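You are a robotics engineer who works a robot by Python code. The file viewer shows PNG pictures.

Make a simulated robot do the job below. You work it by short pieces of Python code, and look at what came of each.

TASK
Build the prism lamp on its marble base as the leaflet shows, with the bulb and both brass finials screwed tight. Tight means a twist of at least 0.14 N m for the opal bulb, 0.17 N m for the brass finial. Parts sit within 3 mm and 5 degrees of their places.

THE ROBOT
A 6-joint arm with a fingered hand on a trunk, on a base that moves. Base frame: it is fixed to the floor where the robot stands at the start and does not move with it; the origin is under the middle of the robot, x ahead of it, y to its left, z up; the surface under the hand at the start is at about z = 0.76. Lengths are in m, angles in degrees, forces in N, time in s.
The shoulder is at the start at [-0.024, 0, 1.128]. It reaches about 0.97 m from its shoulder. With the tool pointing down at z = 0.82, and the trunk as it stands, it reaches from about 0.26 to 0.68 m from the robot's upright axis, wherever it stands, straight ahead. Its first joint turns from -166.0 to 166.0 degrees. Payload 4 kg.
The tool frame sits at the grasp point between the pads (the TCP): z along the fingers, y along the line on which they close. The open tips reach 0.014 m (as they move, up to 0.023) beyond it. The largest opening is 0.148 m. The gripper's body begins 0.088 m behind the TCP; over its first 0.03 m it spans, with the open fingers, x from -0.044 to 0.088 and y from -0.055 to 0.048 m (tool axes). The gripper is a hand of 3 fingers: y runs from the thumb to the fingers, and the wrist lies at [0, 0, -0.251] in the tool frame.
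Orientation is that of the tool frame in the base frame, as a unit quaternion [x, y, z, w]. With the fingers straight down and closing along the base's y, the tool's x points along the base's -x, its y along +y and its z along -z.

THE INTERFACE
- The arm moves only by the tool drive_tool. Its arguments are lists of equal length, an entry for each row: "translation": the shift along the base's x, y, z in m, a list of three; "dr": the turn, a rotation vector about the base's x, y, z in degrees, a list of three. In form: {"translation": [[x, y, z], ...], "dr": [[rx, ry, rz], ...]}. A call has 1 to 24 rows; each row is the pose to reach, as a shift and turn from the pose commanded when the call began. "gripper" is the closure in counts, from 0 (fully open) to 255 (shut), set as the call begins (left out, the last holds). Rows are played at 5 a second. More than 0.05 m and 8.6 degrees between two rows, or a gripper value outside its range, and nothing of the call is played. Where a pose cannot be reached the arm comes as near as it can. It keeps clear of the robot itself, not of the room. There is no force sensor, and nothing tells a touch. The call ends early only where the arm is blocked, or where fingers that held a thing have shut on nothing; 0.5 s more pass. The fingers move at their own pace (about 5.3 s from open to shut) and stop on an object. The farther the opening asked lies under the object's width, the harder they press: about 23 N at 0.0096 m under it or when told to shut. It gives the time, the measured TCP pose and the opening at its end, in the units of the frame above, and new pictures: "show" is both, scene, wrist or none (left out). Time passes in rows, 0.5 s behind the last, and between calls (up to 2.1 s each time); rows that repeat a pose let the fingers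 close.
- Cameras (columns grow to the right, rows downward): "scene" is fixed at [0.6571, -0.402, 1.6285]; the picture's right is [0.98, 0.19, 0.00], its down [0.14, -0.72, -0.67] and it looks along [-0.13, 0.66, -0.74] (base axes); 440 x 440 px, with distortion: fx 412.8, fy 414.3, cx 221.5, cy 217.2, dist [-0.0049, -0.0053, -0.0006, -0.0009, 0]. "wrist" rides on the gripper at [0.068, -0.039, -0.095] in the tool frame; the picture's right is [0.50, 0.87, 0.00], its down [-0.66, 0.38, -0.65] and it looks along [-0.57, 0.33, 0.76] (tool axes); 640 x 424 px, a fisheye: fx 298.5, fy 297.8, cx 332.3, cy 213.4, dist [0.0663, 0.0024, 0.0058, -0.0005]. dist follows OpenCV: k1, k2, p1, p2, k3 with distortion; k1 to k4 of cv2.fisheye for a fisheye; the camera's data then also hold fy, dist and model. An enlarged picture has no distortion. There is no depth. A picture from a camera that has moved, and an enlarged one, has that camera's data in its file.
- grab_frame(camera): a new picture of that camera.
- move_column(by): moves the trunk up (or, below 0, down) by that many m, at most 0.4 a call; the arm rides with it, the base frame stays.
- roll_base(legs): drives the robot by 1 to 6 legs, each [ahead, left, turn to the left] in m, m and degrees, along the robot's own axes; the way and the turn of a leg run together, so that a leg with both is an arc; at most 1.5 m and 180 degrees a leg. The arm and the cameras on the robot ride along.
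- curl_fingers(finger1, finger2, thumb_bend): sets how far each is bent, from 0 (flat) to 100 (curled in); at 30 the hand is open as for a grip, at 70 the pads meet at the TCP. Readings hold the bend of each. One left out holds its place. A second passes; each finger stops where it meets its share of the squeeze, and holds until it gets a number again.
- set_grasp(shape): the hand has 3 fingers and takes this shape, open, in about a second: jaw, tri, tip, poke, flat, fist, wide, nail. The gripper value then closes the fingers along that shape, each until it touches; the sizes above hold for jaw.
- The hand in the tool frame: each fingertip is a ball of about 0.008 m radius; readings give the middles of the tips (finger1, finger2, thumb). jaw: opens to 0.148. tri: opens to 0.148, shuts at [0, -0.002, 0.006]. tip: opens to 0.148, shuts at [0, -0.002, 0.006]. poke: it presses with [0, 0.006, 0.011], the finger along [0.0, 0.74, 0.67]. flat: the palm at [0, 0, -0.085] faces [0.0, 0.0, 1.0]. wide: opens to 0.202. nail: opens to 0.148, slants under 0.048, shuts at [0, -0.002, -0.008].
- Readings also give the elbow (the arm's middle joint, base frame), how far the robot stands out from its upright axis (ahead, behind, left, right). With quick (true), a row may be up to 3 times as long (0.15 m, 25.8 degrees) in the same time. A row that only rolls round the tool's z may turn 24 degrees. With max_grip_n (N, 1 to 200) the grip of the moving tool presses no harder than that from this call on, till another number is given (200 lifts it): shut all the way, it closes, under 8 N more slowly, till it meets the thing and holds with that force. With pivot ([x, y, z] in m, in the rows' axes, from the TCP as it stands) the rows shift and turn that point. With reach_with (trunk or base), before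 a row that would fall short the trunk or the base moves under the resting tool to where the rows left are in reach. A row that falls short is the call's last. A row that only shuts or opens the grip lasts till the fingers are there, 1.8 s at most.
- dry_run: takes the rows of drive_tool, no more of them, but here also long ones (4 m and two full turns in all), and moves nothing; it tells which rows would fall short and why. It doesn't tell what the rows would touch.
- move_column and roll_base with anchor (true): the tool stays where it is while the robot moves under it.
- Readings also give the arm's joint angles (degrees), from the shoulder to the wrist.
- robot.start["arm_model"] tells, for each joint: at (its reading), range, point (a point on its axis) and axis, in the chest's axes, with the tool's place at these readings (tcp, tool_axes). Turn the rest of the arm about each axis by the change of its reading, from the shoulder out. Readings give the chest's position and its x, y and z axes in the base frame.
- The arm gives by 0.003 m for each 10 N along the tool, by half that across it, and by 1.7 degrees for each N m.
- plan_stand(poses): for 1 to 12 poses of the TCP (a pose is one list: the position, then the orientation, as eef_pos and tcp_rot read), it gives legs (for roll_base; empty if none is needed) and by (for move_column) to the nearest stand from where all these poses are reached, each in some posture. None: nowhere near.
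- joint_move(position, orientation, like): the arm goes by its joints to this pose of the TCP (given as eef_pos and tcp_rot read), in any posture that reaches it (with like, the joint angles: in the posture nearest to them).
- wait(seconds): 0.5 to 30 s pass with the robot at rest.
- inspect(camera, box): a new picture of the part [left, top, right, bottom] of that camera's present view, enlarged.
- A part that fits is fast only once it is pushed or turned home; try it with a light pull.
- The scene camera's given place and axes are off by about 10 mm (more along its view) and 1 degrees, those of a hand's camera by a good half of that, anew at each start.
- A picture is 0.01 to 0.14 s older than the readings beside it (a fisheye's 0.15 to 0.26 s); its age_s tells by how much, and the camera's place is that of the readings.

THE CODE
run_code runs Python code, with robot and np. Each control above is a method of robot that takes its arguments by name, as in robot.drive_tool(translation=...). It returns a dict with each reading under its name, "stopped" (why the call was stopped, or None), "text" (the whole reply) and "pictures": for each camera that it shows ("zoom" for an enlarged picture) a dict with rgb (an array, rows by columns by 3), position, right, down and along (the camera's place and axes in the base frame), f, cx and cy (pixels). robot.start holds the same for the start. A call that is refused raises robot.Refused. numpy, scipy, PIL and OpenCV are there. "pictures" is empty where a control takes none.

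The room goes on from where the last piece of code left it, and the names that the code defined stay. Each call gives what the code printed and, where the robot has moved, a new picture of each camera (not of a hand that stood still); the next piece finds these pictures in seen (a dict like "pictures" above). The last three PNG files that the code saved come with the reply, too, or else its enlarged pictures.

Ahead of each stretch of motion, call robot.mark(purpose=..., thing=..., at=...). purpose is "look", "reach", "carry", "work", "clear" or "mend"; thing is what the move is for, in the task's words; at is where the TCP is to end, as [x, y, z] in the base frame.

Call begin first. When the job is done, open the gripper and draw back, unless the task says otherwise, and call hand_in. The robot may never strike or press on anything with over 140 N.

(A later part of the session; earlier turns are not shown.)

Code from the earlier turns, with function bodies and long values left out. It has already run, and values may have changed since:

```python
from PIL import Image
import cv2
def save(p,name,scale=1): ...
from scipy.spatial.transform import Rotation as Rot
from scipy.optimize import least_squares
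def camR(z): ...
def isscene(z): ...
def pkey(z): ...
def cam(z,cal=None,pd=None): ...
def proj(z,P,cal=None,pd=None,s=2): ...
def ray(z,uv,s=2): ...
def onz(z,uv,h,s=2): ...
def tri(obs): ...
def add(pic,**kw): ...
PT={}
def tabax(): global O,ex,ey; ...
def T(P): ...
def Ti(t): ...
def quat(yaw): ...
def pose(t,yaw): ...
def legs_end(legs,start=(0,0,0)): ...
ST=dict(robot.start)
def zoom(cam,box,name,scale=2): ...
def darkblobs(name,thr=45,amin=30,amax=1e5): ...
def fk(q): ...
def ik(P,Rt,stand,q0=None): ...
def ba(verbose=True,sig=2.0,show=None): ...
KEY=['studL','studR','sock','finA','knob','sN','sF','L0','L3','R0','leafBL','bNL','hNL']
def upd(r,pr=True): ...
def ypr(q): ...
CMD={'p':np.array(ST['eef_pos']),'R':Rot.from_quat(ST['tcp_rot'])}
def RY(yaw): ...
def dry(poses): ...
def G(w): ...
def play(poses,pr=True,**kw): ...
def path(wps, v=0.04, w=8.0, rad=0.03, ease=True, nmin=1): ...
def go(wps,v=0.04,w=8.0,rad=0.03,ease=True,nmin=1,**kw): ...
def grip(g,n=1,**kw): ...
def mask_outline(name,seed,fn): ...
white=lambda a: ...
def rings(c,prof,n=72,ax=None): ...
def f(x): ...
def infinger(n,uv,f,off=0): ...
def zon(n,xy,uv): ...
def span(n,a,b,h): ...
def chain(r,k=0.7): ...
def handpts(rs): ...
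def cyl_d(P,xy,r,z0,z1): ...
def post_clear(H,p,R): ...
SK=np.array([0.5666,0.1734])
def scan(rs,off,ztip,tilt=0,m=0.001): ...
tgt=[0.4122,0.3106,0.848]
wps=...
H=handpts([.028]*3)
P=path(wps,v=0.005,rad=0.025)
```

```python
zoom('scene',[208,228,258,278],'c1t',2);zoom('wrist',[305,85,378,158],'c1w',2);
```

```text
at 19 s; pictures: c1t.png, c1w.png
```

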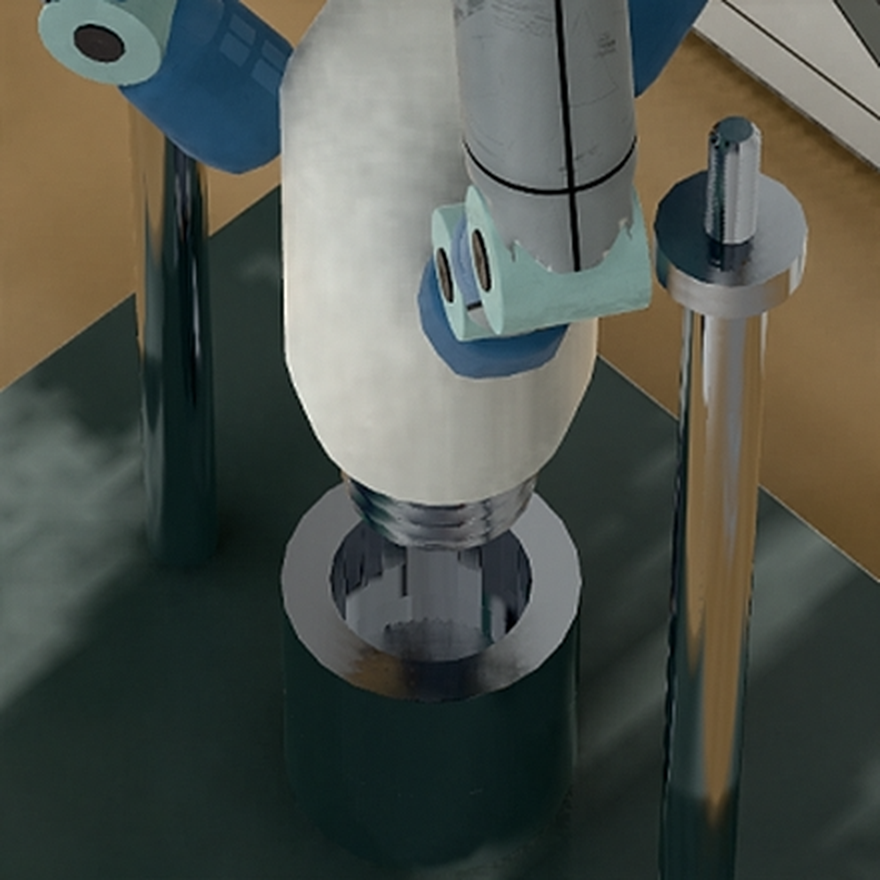

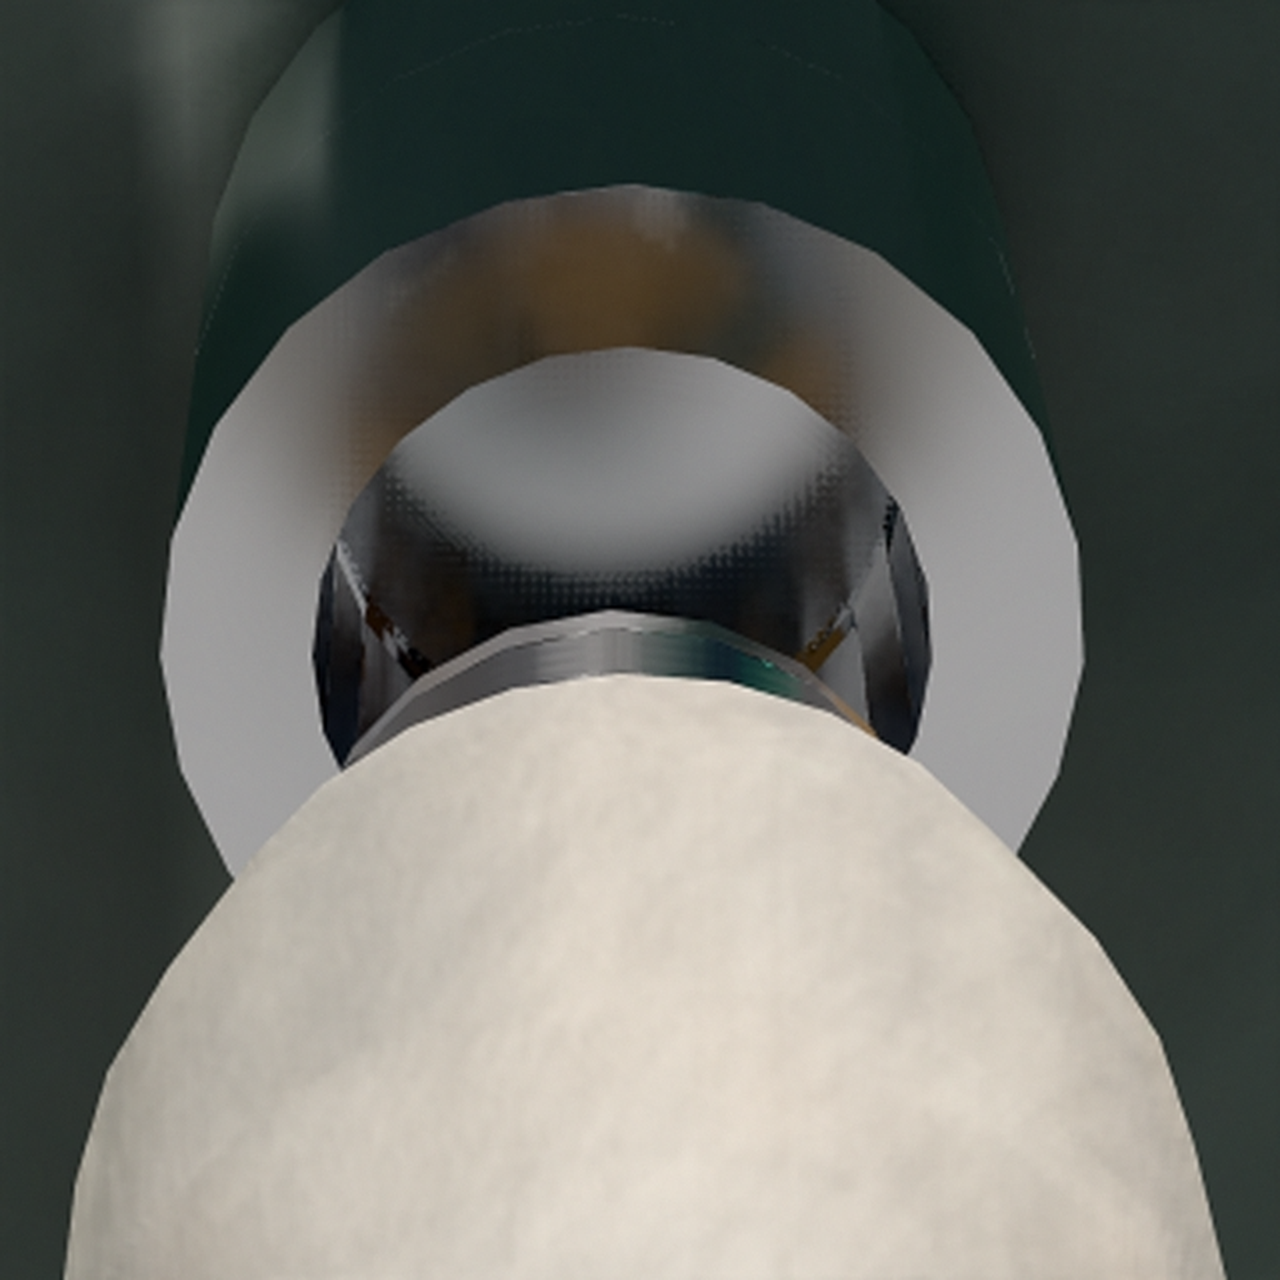

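```python
add('c1w',sock=(622,660));add('c1t',sock=(431,584),studR=(734,128));add('posts',studL=(228,110),studR=(620,412))
add('c1b',bNR=(78,373),bNL=(1196,381));add('c1c',hNR=(402,556),hNL=(806,539),finA=(939,929))
add('c1a',knob=(391,351),sF=(723,677),hl3=(1048,794),hr3=(511,779),hl2=(937,509),hr2=(325,490),pFL=(1181,895),pFR=(479,876),hl1=(790,133),finB=(577,1207))
add('fin',finB=(454,388))
KEY+=['finB']
ba(show=KEY);tabax()
def overlay(n,pts,name=None,col=(255,0,0)):
    im=np.array(Image.open(n+'.png').convert('RGB'))
    for u,v in np.atleast_2d(proj(n,pts)): cv2.circle(im,(int(round(u)),int(round(v))),1,col,-1)
    Image.fromarray(im).save((name or n+'_o')+'.png')
from scipy.spatial import ConvexHull
def hull_d(uv,pts):
    h=ConvexHull(uv).equations;return (np.array(pts,float)@h[:,:2].T+h[:,2]).max(1)
oc=mask_outline('g1',(660,600),white)
o1=[(433,610),(436,565),(448,521),(470,481),(497,453),(535,414),(640,378),(747,408),(785,445),(838,515),(857,590),(868,640),(399,880),(400,935),(415,980),(455,1060),(487,1112),(560,1157),(660,1180),(780,1156),(860,1090),(905,990),(926,925),(924,870)]
o2=[(281,100),(282,200),(286,355),(320,445),(360,483),(440,505),(520,483),(560,440),(597,352),(290,60),(320,10)]
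t1=[(611,610),(508,629),(418,681),(720,622),(807,671)];t2=[(440,550),(385,537),(495,538),(350,503),(530,507),(343,480),(537,482)]
def f(x):
    ax=Rot.from_rotvec([x[3],x[4],0]);c=x[:3]
    P=rings(c,[(x[5],0),(x[5],x[6]),(x[7],x[8]),(x[9],x[10]),(x[13],x[14])],ax=ax);Q=rings(c,[(x[11],x[12]),(x[11],x[12]+.01)],ax=ax)
    return np.r_[hull_d(proj('c1',P),o1)/2,hull_d(proj('c1t',P),o2),hull_d(proj('c1w',Q),t1)/4,hull_d(proj('c1t',Q),t2),(x[5:]-x0[5:])/0.002]
x0=np.r_[SK,0.9275,0,0,.0201,-.0483,.0151,.012,.0184,-.056,.0128,-.075,.014,-.062]
s=least_squares(f,x0,x_scale=.001,loss='soft_l1');x=s.x;print(x,np.degrees(x[3:5]),np.std(s.fun))
ax=Rot.from_rotvec([x[3],x[4],0]);print('thread bottom',x[:3]+ax.apply([0,0,x[12]]),'socket',PT['sock'],'tcp',ST['eef_pos'])
```

```text
scene [-4.5657 -4.5404 14.8847] [-0.5734  0.0186  1.2221] sd [1.9198 1.9069 1.5884]
wrist [ -3.7103   0.6137 -12.3688] [ 0.0278  0.2243 -0.7956] sd [0.3544 0.5982 0.7967] [0.102  0.0946 0.0955]
hand [0.0093 0.0084 0.0087 0.008 ] {'open': array([ 0.0662, -0.0496,  0.0778, -0.0175]), 'open_t': array([ 0.066 , -0.0489,  0.0784, -0.0172]), 'w62': array([ 0.0609, -0.0442,  0.0533, -0.0106]), 'w62_t': array([ 0.064 , -0.0447,  0.048 , -0.0138])} [0.3 0.1 0.7 0.2 0.8 1.  0.5 0.3 0.9 0.7 1.9 1.4 1.5 0.6 0.4 1.1 1.2 0.6 0.6 0.  0.  0.9 0.9 0.3 0.7 2.1 1.4 1.  0.6 1.1 0.4 0.8 0.5]
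 pose (np.float64(0.2712), np.float64(0.2484), np.float64(1.186)) [ 0.57 -0.11  0.  ] [0.03 0.04 0.04]
 pose (np.float64(0.3633), np.float64(0.2464), np.float64(0.9992)) [ 0.3   0.49 -0.44] [-0.03  0.01 -0.02]
 pose (np.float64(0.3651), np.float64(0.249), np.float64(0.9416)) [-1.04 -0.2  -0.04] [ 0.02 -0.06 -0.02]
 pose (np.float64(0.5202), np.float64(0.1103), np.float64(1.0212)) [-0.35 -0.25  0.44] [-0.01 -0.01 -0.01]
studL [0.5251 0.2043 0.9685] sd [0.5 0.5 1. ] {'base': 0.2, 'w0a': 0.7, 'posts': 0.9}
sock [0.566  0.1738 0.8306] sd [0.4 0.6 1.1] {'base': 0.6, 'w0a': 2.0, 'c1w': 1.3, 'c1t': 4.0}
bNL [0.457  0.1735 0.7893] sd [0.4 0.6 1.1] {'base': 0.7, 'w0a': 1.0, 'w1b': 1.2, 'c1b': 0.2}
finA [0.3646 0.385  0.7873] sd [0.5 0.7 1.1] {'bulb': 1.0, 'w0b': 0.2, 'c1c': 0.5}
hNL [0.378  0.3048 0.7896] sd [0.4 0.6 1.1] {'bulb': 1.8, 'w0b': 0.2, 'w1a': 0.7, 'g1': 1.2, 'c1c': 0.3}
leafBL [0.4774 0.4086 0.7649] sd [0.6 0.8 1.3] {'bulb': 0.0, 'w0b': 0.0}
L0 [0.4177 0.4929 0.9388] sd [0.6 0.8 1. ] {'rack': 0.2, 'w0c': 0.1}
L3 [0.5071 0.6126 0.9388] sd [0.8 1.1 1.1] {'rack': 0.2, 'w0c': 0.2}
R0 [0.4584 0.4618 0.9387] sd [0.5 0.9 1. ] {'rack': 2.5, 'w0c': 3.6, 'w1m': 2.3}
sN [ 0.6699 -0.0397  0.7831] sd [0.9 0.8 1.2] {'plate': 0.7, 'w0d': 0.9}
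sF [0.7316 0.0391 0.7831] sd [0.9 0.8 1.2] {'plate': 0.5, 'w1b': 1.0, 'c1a': 0.5}
knob [ 0.7008 -0.0001  0.8093] sd [0.9 0.8 1.2] {'plate': 0.3, 'w0d': 1.2, 'c1a': 0.6}
finB [0.8707 0.0734 0.7896] sd [1.  0.9 1.3] {'c1a': 0.0, 'fin': 0.0}
studR [0.6053 0.1447 0.9685] sd [0.6 0.8 1.1] {'base': 0.8, 'c1t': 0.6, 'posts': 1.2}
[ 0.5664  0.1746  0.9297 -0.0111 -0.0079  0.0199 -0.0492  0.0153  0.0118  0.0172 -0.0589  0.0128 -0.0748  0.0146 -0.0625] [-0.6346 -0.4514] 0.8216926852800123
thread bottom [0.567  0.1738 0.8549] socket [0.566  0.1738 0.8306] tcp [0.5659, 0.1737, 0.9256]
at 19 s; pictures: none, as the robot has not moved
```

```python
BP=x.copy()
tgt=[0.5659,0.1735,0.9005]
robot.mark(purpose='carry',thing='opal bulb',at=tgt)
go([tgt+[29]],v=0.012)
zoom('scene',[208,228,258,278],'c2t',2);zoom('wrist',[295,90,388,183],'c2w',2);print(ST['fingertips'])
```

```text
t 20.4 stop None pos [0.5649, 0.1735, 0.901] yaw/tilt [29.07  0.   -0.  ] w 0.0346 bend [60.0, 61.0, 61.0] q [22.1, 20.9, 0.0, 124.7, 6.2, 27.6, -99.7]
   err [-1.    0.    0.5   0.    0.    0.07]
[[0.0215, 0.0127, 0.0055], [-0.0213, 0.0133, 0.0057], [-0.0006, -0.0238, 0.0054]]
at 20 s; pictures: scene, wrist, c2t.png, c2w.png
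```

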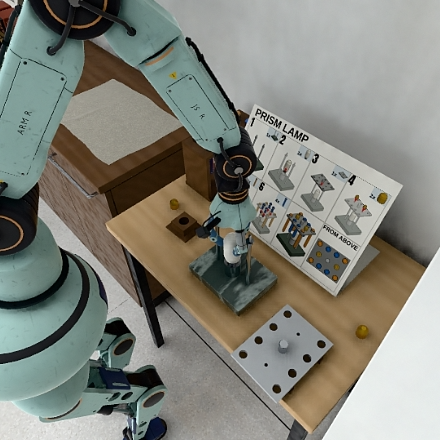

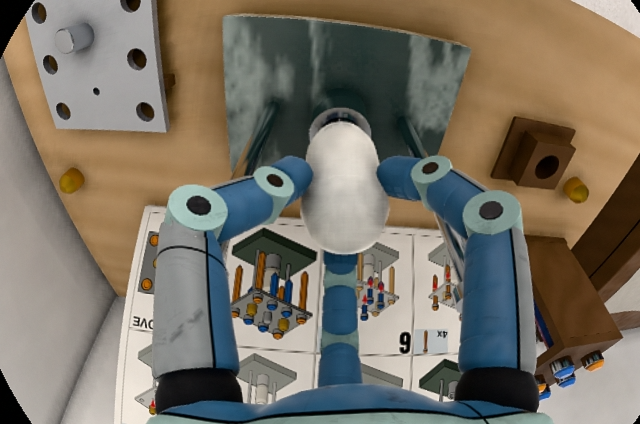

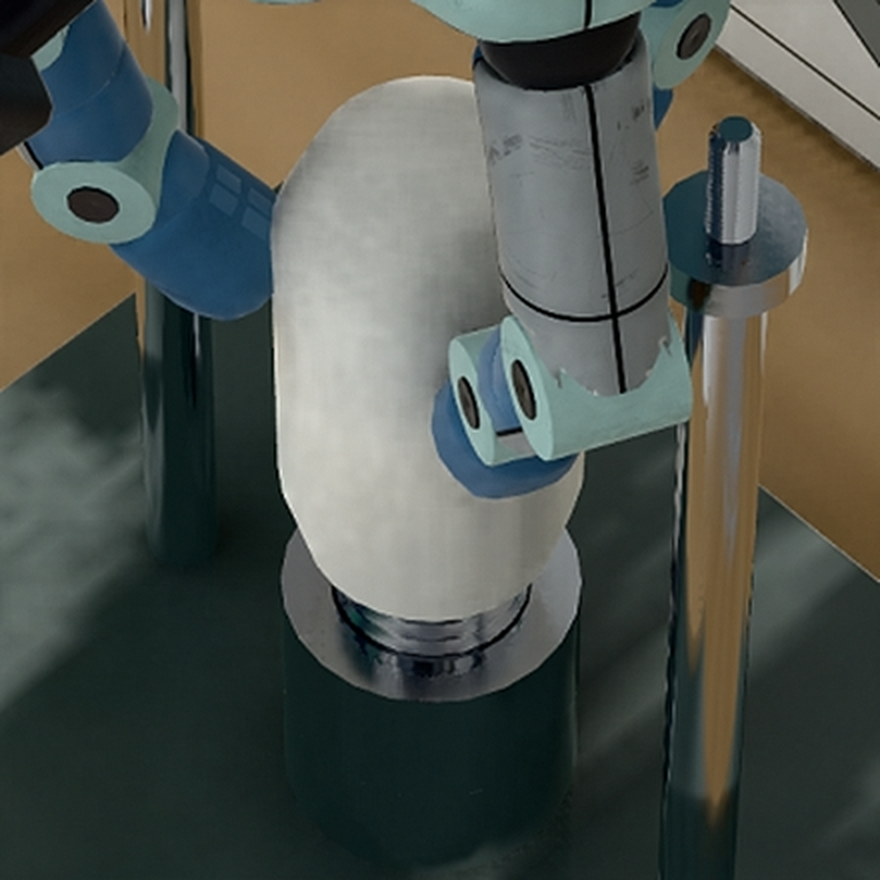

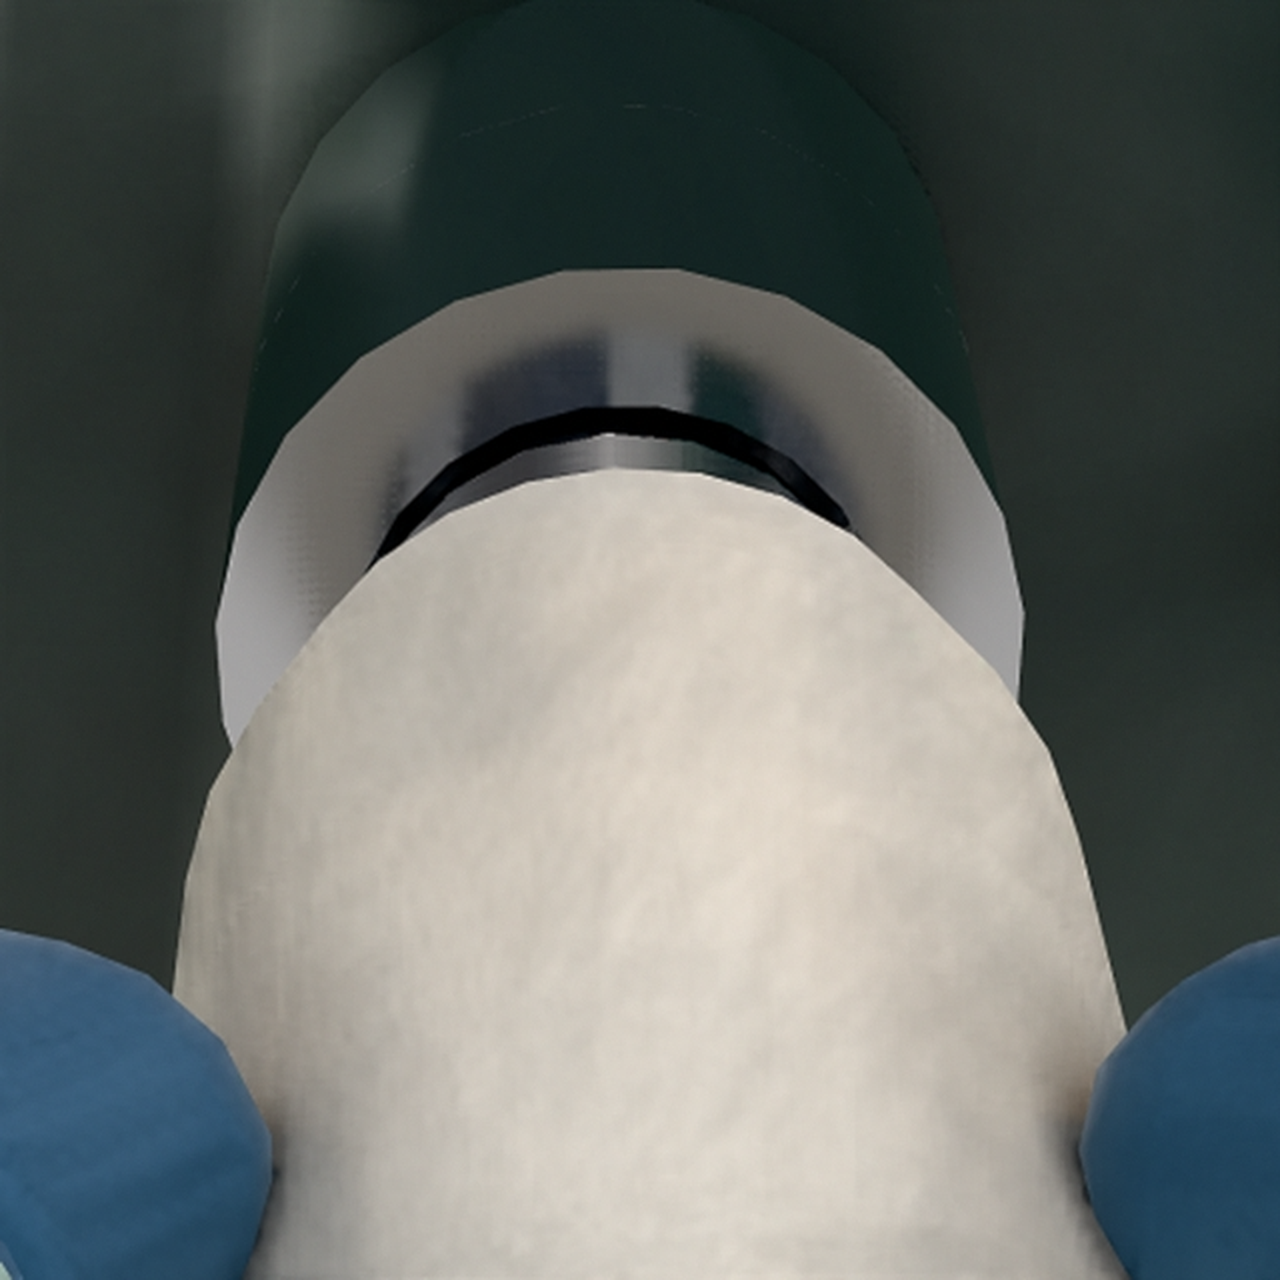

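```python
def snap(cam,box):
    z=robot.inspect(camera=cam,box=box)['pictures']['zoom'];z['tcp']=np.array(ST['eef_pos']); z['rot']=Rot.from_quat(ST['tcp_rot']); z['tips']=np.array(ST['fingertips']);return z
def edge(col,lo,hi):
    g=np.abs(np.diff(col[lo:hi]));i=int(np.argmax(g));w=g[max(i-2,0):i+3];return lo+.5+(w@np.arange(max(i-2,0),max(i-2,0)+len(w)))/w.sum()
def bulb_top(z=None):
    z=z or snap('scene',[208,228,258,278]);v=edge(z['rgb'][:,205:215,2].astype(float).mean(1),25,100)*2+.5
    zs=np.linspace(.89,.93,401);vs=[proj(z,rings(np.r_[PT['sock'][:2],h],[(.0152,0)]))[:,1].min() for h in zs];return np.interp(-v,-np.array(vs),zs)
def inhand():
    z=snap('wrist',[310,220,380,290]);return edge(z['rgb'][:,300:340,0].astype(float).mean(1),200,560)
print(bulb_top(),inhand())
robot.mark(purpose='carry',thing='opal bulb',at=[0.5659,0.1735,0.893])
h0=bulb_top()
for k in range(3):
    r=go([np.r_[CMD['p']-[0,0,.003],29]]);h=bulb_top();print(h,inhand(),ST['fingertips'])
    if h0-h<0.002: break
    h0=h
zoom('scene',[208,228,258,278],'c3t',2);
```

```text
0.9174609248590553 310.8705989940558
t 20.8 stop None pos [0.5659, 0.1714, 0.8978] yaw/tilt [28.96  0.14  0.08] w 0.0348 bend [60.0, 61.0, 61.0] q [22.1, 21.2, 0.0, 124.7, 6.3, 27.3, -99.7]
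   err [ 0.   -2.1   0.3   0.08  0.14 -0.04]
0.914253357984074 310.87239130434784 [[0.0234, 0.0125, 0.0061], [-0.022, 0.0133, 0.0049], [-0.0006, -0.0238, 0.0054]]
t 21.4 stop None pos [0.5659, 0.1716, 0.8973] yaw/tilt [28.96  0.14  0.08] w 0.0348 bend [60.0, 61.0, 61.0] q [22.1, 21.4, 0.0, 124.7, 6.3, 27.2, -99.7]
   err [ 0.   -1.9   2.8   0.08  0.14 -0.04]
0.9142233407503576 314.47332062887085 [[0.0234, 0.0125, 0.0061], [-0.0213, 0.0128, 0.0055], [-0.0006, -0.0238, 0.0054]]
at 21 s; pictures: scene, wrist, c3t.png
```

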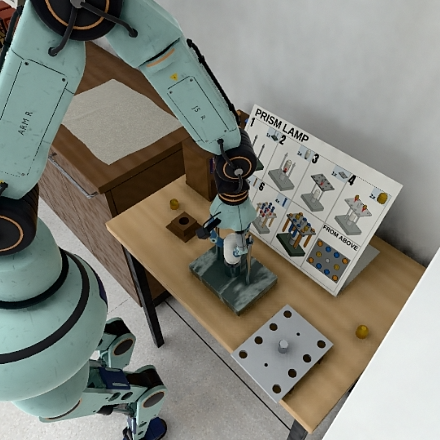

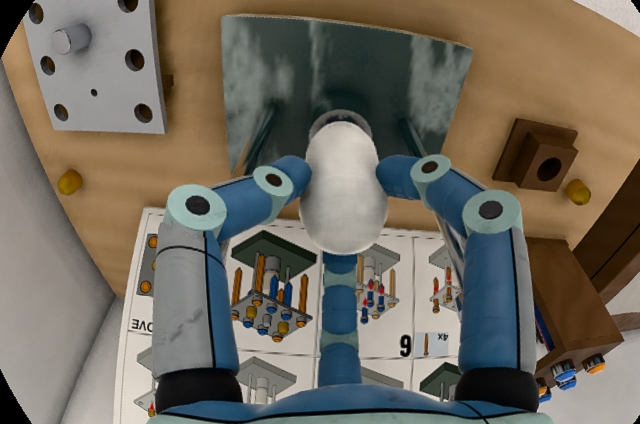

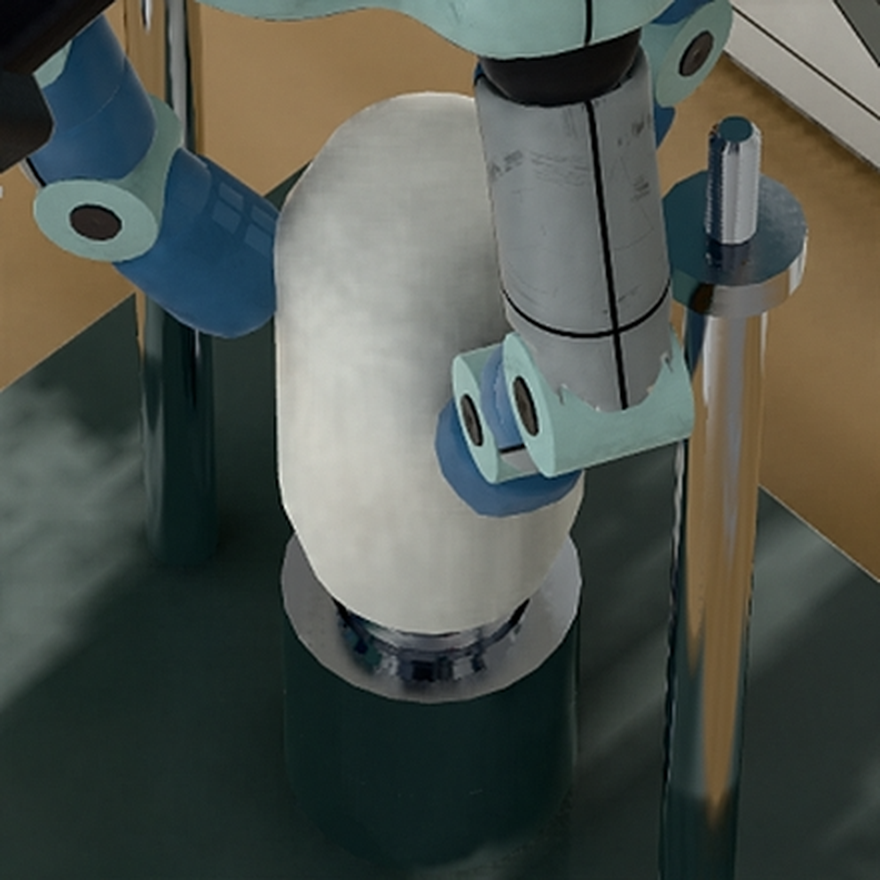

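```python
robot.mark(purpose='work',thing='opal bulb',at=[0.5659,0.1735,0.8955])
go([[0.5659,0.1736,0.8955,16.5]],w=4);print(bulb_top(),inhand(),ST['fingertips'])
zoom('scene',[208,228,258,278],'c3t',2);zoom('wrist',[295,90,388,183],'c2w',2);
```

```text
t 22.7 stop None pos [0.5673, 0.1727, 0.8975] yaw/tilt [16.8  -0.23  0.03] w 0.0363 bend [60.0, 61.0, 61.0] q [22.0, 21.4, 0.0, 124.7, 5.8, 26.9, -86.9]
   err [ 1.4  -0.9   2.    0.03 -0.23  0.3 ]
0.9197681757140252 317.71127092666825 [[0.0237, 0.0127, 0.0055], [-0.0213, 0.0128, 0.0055], [-0.0006, -0.0238, 0.0054]]
at 23 s; pictures: scene, wrist, c3t.png, c2w.png
```

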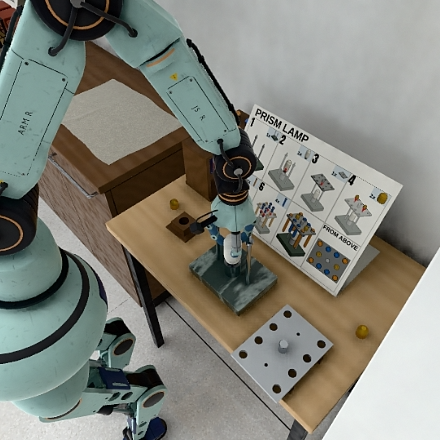

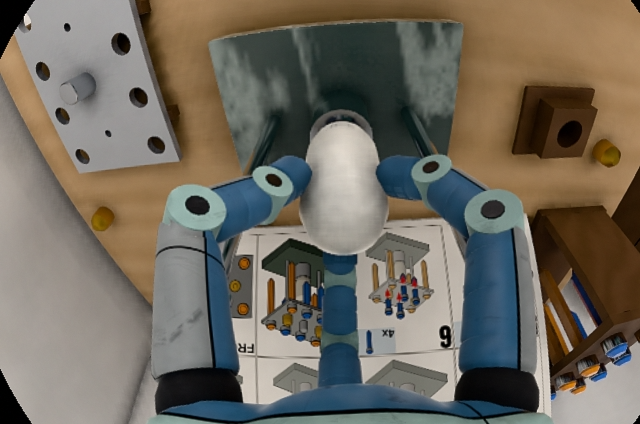

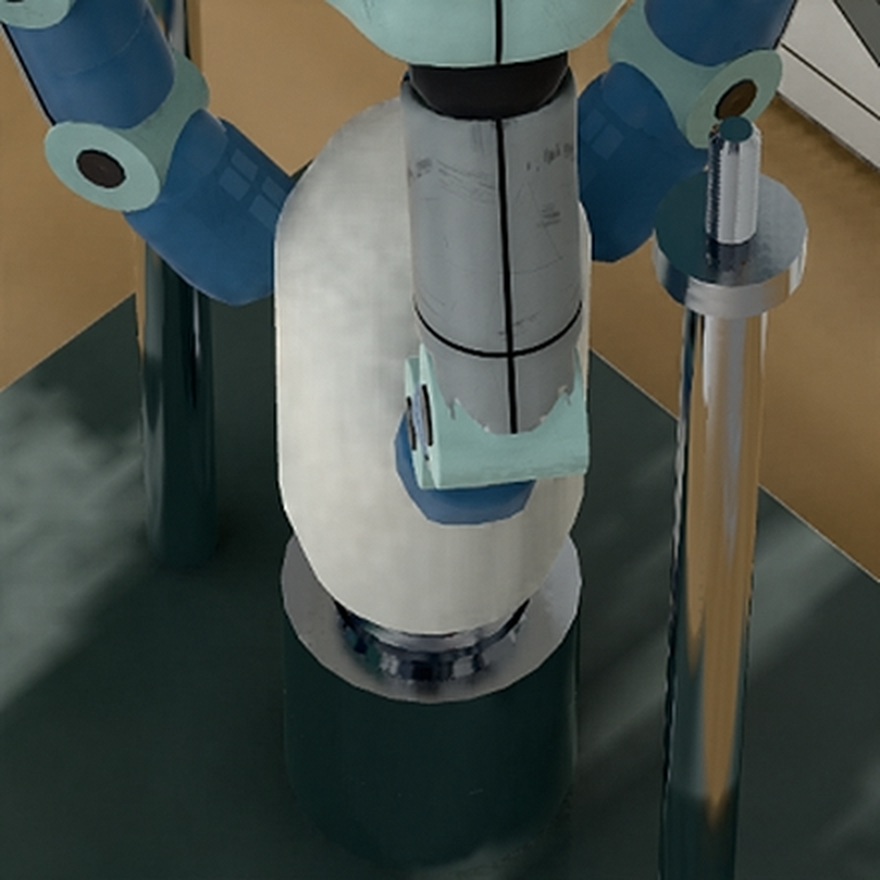

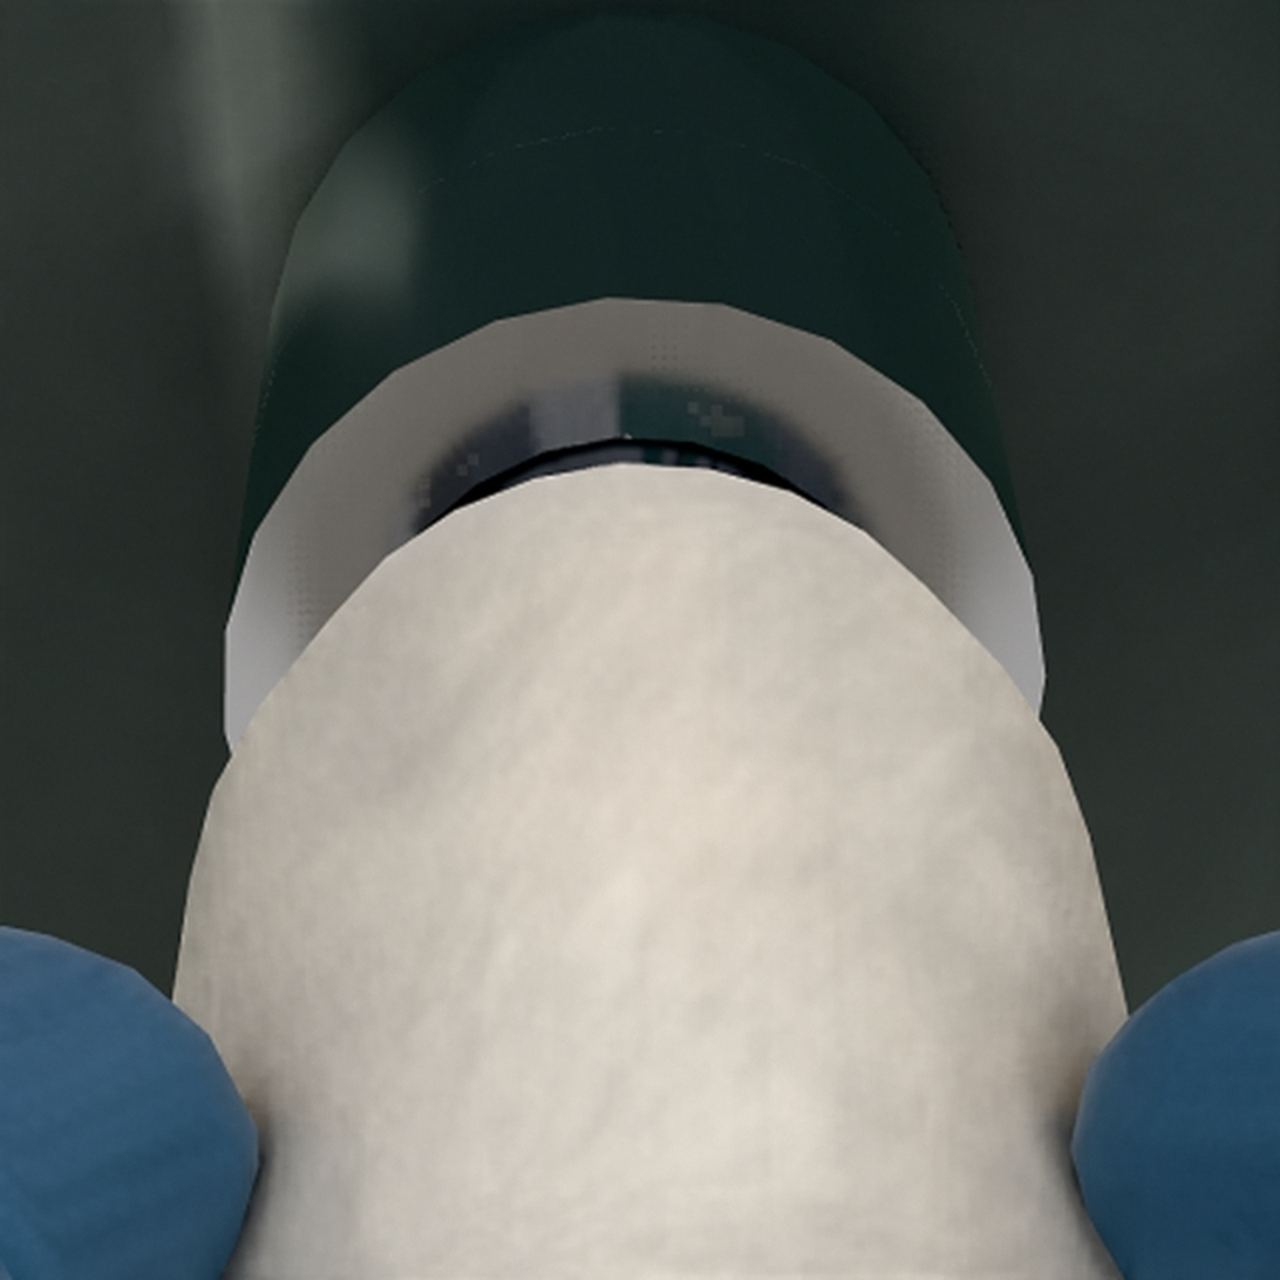

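```python
def bulb_v(z=None):
    z=z or snap('scene',[208,228,258,278]);col=z['rgb'][:,203:222,0].astype(float).mean(1)
    g=-np.diff(col[295:345]);i=int(np.argmax(g));w=np.clip(g[max(i-2,0):i+3],0,None);return (295.5+(w@np.arange(max(i-2,0),max(i-2,0)+len(w)))/w.sum())*2+.5
V0=bulb_v();PXMM=np.linalg.norm(proj('c3t',np.r_[SK,.84])-proj('c3t',np.r_[SK,.841]));print(V0,PXMM)
SK=np.array([0.5659,0.1737])
for k in range(2):
    go([np.r_[SK,0.8975,16.5]],gripper=G(0.05),pr=False)
    go([np.r_[SK,0.8975,29.5]],pr=False)
    grip(255,pr=False)
    go([np.r_[SK,0.896,16.5]],w=6);print((bulb_v()-V0)/PXMM,ST['fingertips'])
go([np.r_[SK,0.8992,16.5]]);print('pull',(bulb_v()-V0)/PXMM)
zoom('scene',[208,228,258,278],'c3t',2);
```

```text
633.5294396961064 4.473573556663743
t 26.9 stop None pos [0.5663, 0.1727, 0.898] yaw/tilt [16.55 -0.13 -0.1 ] w 0.0351 bend [60.0, 61.0, 61.0] q [22.0, 21.4, 0.0, 124.7, 5.7, 27.0, -86.8]
   err [ 0.4  -1.    2.   -0.1  -0.13  0.05]
0.08218367938507452 [[0.0232, 0.0123, 0.0059], [-0.0224, 0.0128, 0.005], [0.0013, -0.0247, 0.0057]]
t 31.4 stop None pos [0.566, 0.1715, 0.8966] yaw/tilt [16.44  0.   -0.  ] w 0.0346 bend [60.0, 61.0, 61.0] q [22.1, 21.5, 0.0, 124.7, 5.9, 27.0, -86.8]
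   err [ 0.1  -2.2   0.6   0.    0.   -0.06]
0.1738237207390336 [[0.0232, 0.0132, 0.0063], [-0.0221, 0.0132, 0.0061], [-0.0003, -0.0247, 0.0055]]
t 32.1 stop None pos [0.5656, 0.1727, 0.8985] yaw/tilt [16.55  0.1  -0.13] w 0.034 bend [60.0, 61.0, 61.0] q [22.0, 21.3, 0.0, 124.7, 5.8, 27.2, -86.7]
   err [-0.3  -1.   -0.7  -0.13  0.1   0.05]
pull 0.1528016098703419
at 32 s; pictures: scene, wrist, c3t.png
```

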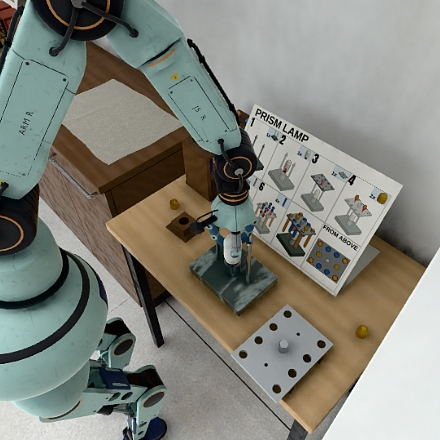

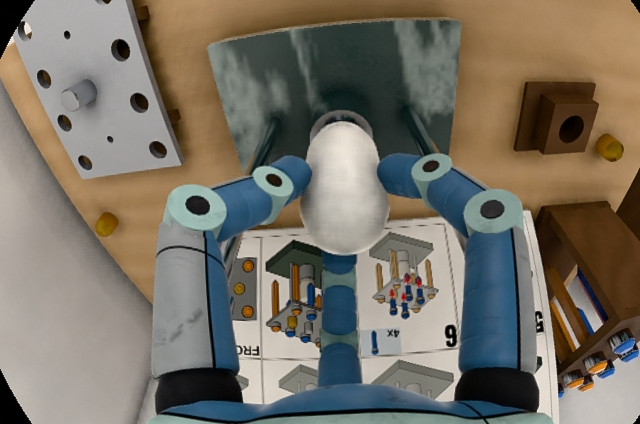

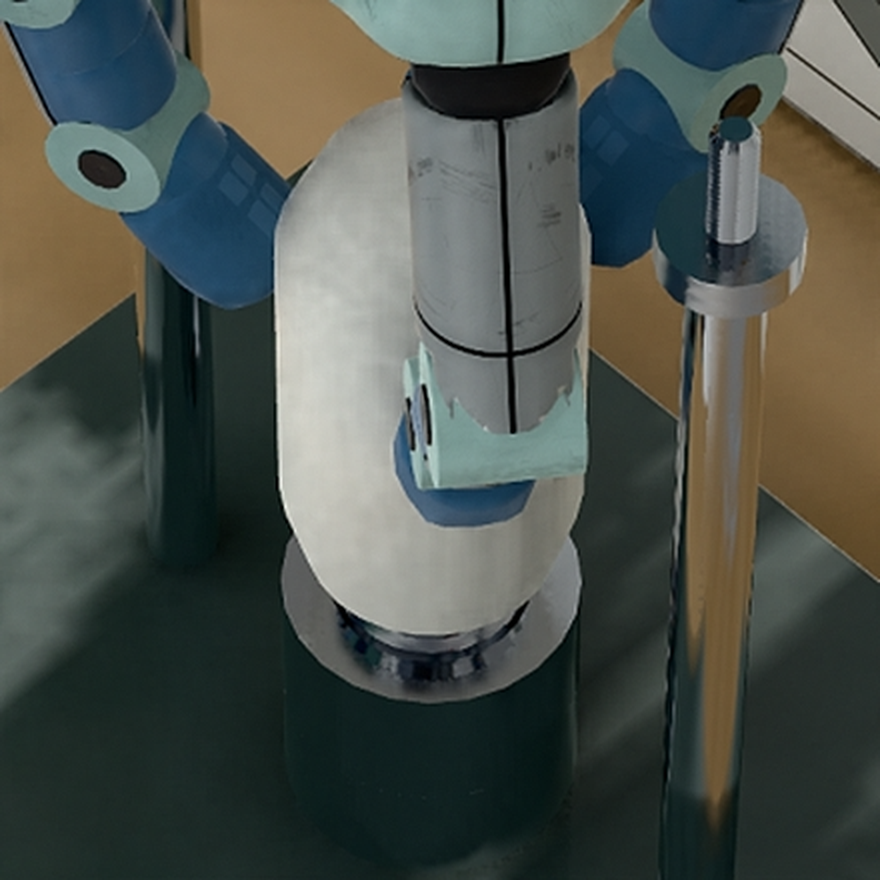

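```python
OFF=0.0165
def pin(y,zt,off=None,tilt=0):
    R=RY(y)*Rot.from_euler('x',tilt,degrees=True);return np.r_[SK,zt]-R.apply([0,OFF if off is None else off,.006]),R
def prof(a,b,w=8.4):
    n=1
    while True:
        k=np.arange(n);sp=np.minimum(1,np.minimum(k+1,n-k)/2)
        if sp.sum()*w>=abs(b-a): break
        n+=1
    return np.cumsum(sp)/sp.sum()
def curl(**kw): return upd(robot.curl_fingers(**kw),False)
Ho=handpts([.0395,.0395,.082])
ts=prof(16.5,103);rows=[pin(16.5+t*86.5,0.8932+0.0028*min(1,3*t),OFF*min(1,(i+1)/3)) for i,t in enumerate(ts)]
rows=[pin(16.5,0.895,OFF*.4),pin(17,0.896,OFF*.8)]+[pin(16.5+t*86.5,0.896) for t in ts]
print([round(post_clear(Ho,p,R)[0]*1e3,1) for p,R in rows])
if min(post_clear(Ho,p,R)[0] for p,R in rows)>0.002:
    robot.mark(purpose='work',thing='opal bulb',at=list(rows[-1][0]))
    curl(finger1=53,finger2=53,thumb_bend=30);print(ST['t'],ST['bend'],ST['fingertips'])
```

```text
[np.float64(8.4), np.float64(13.8), np.float64(19.2), np.float64(18.2), np.float64(12.7), np.float64(8.6), np.float64(6.5), np.float64(7.3), np.float64(10.6), np.float64(15.6), np.float64(19.1), np.float64(14.8), np.float64(7.9), np.float64(4.5)]
33.4 [53.0, 53.0, 47.0] [[0.0341, 0.0186, 0.0062], [-0.034, 0.0186, 0.0054], [-0.0011, -0.0586, 0.0082]]
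at 33 s; pictures: scene, wrist
```

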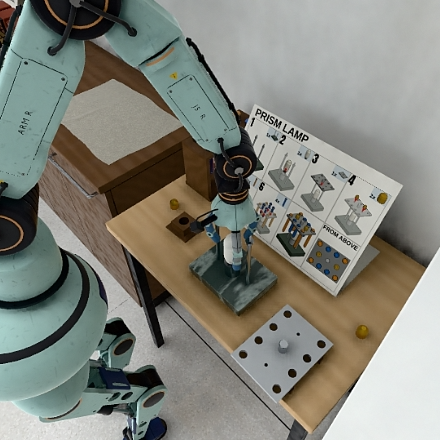

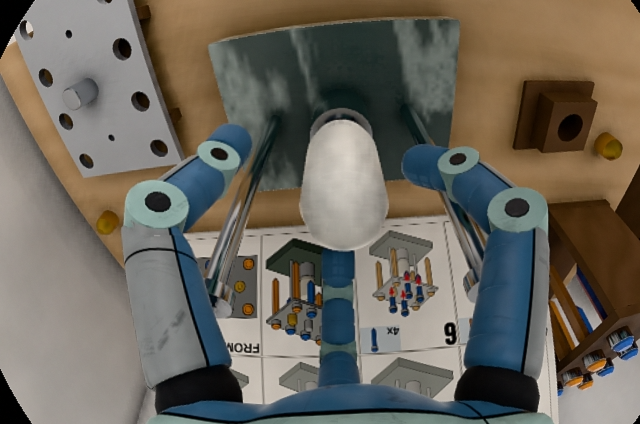

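```python
play(rows[:3]);print(ST['bend'],ST['fingertips'])
if ST['fingertips'][2][1]<-0.072 and ST['fingertips'][0][0]>0.032:
    play(rows[3:]);CMD['yaw']=103;print(ST['bend'],ST['fingertips'])
zoom('scene',[180,175,290,285],'c4s');
```

```text
t 34.5 stop None pos [0.5723, 0.158, 0.9017] yaw/tilt [20.73  0.02  0.11] w 0.0793 bend [53.0, 53.0, 47.0] q [24.6, 20.7, 0.0, 124.9, 6.7, 27.7, -94.1]
   err [ 0.64 -0.24 -0.3   0.11  0.02  0.3 ]
[53.0, 53.0, 47.0] [[0.0341, 0.0186, 0.0062], [-0.034, 0.0186, 0.0054], [-0.0008, -0.0677, 0.0084]]
at 34 s; pictures: scene, wrist, c4s.png
```

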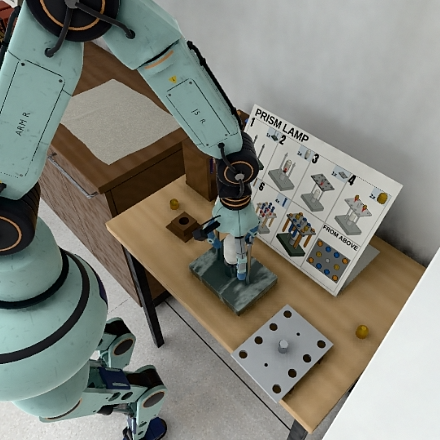

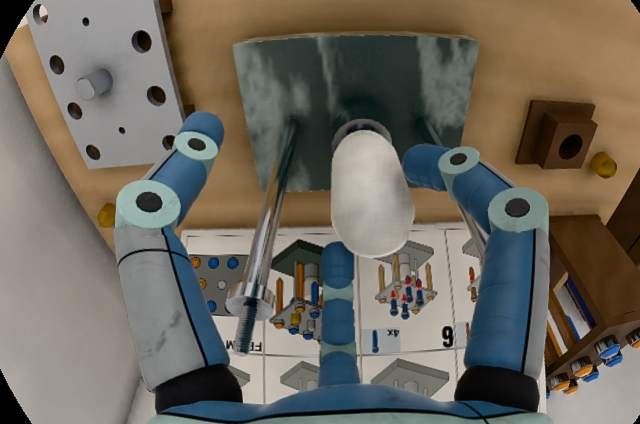

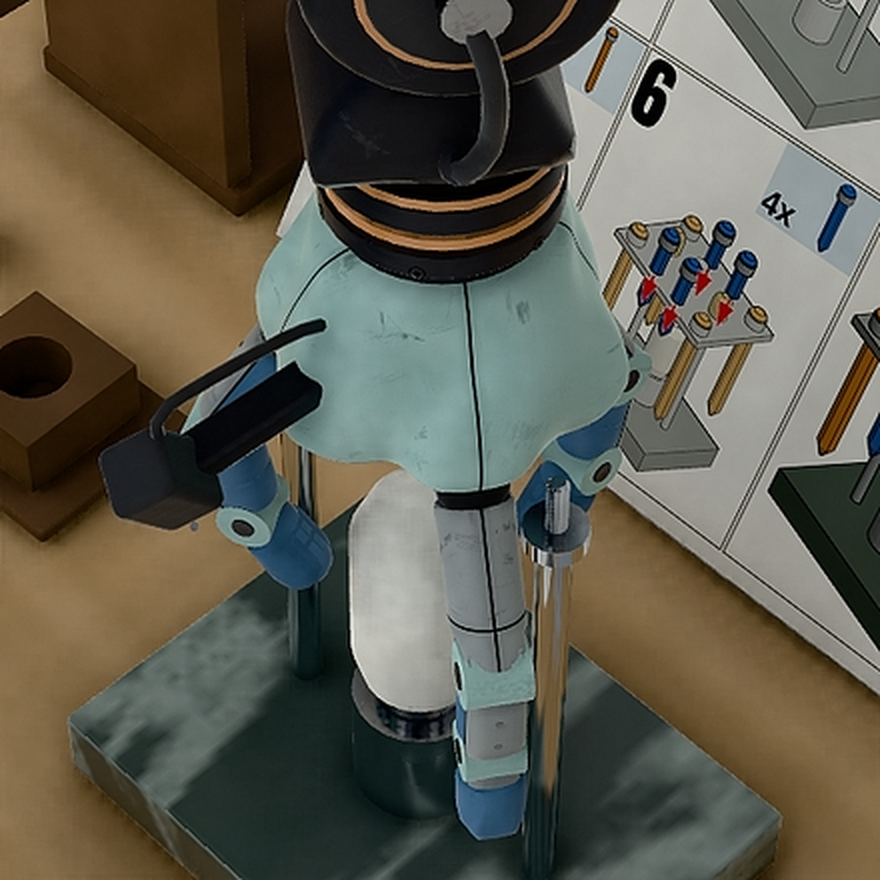

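```python
play(rows[3:]);CMD['yaw']=103;print(ST['bend'],ST['fingertips'])
curl(finger1=62,finger2=62);print(ST['t'],ST['bend'],ST['fingertips'],ST['eef_pos'],CMD['p'])
zoom('scene',[180,175,290,285],'c4s');zoom('wrist',[290,100,470,280],'c4w');
```

```text
t 37.4 stop None pos [0.5818, 0.1774, 0.9045] yaw/tilt [102.75  -0.04  -0.32] w 0.098 bend [53.0, 53.0, 30.0] q [22.4, 22.2, 0.0, 121.4, 5.2, 29.8, -172.6]
   err [-0.18 -0.01  2.5  -0.32 -0.04 -0.25]
[53.0, 53.0, 30.0] [[0.0341, 0.0186, 0.0062], [-0.034, 0.0186, 0.0054], [0.0001, -0.0881, 0.0042]]
38.7 [58.0, 57.0, 30.0] [[0.0263, 0.0131, 0.0071], [-0.0263, 0.0152, 0.0068], [0.0001, -0.0881, 0.0042]] [0.5814, 0.1772, 0.9047] [0.582  0.1774 0.902 ]
at 39 s; pictures: scene, wrist, c4s.png, c4w.png
```

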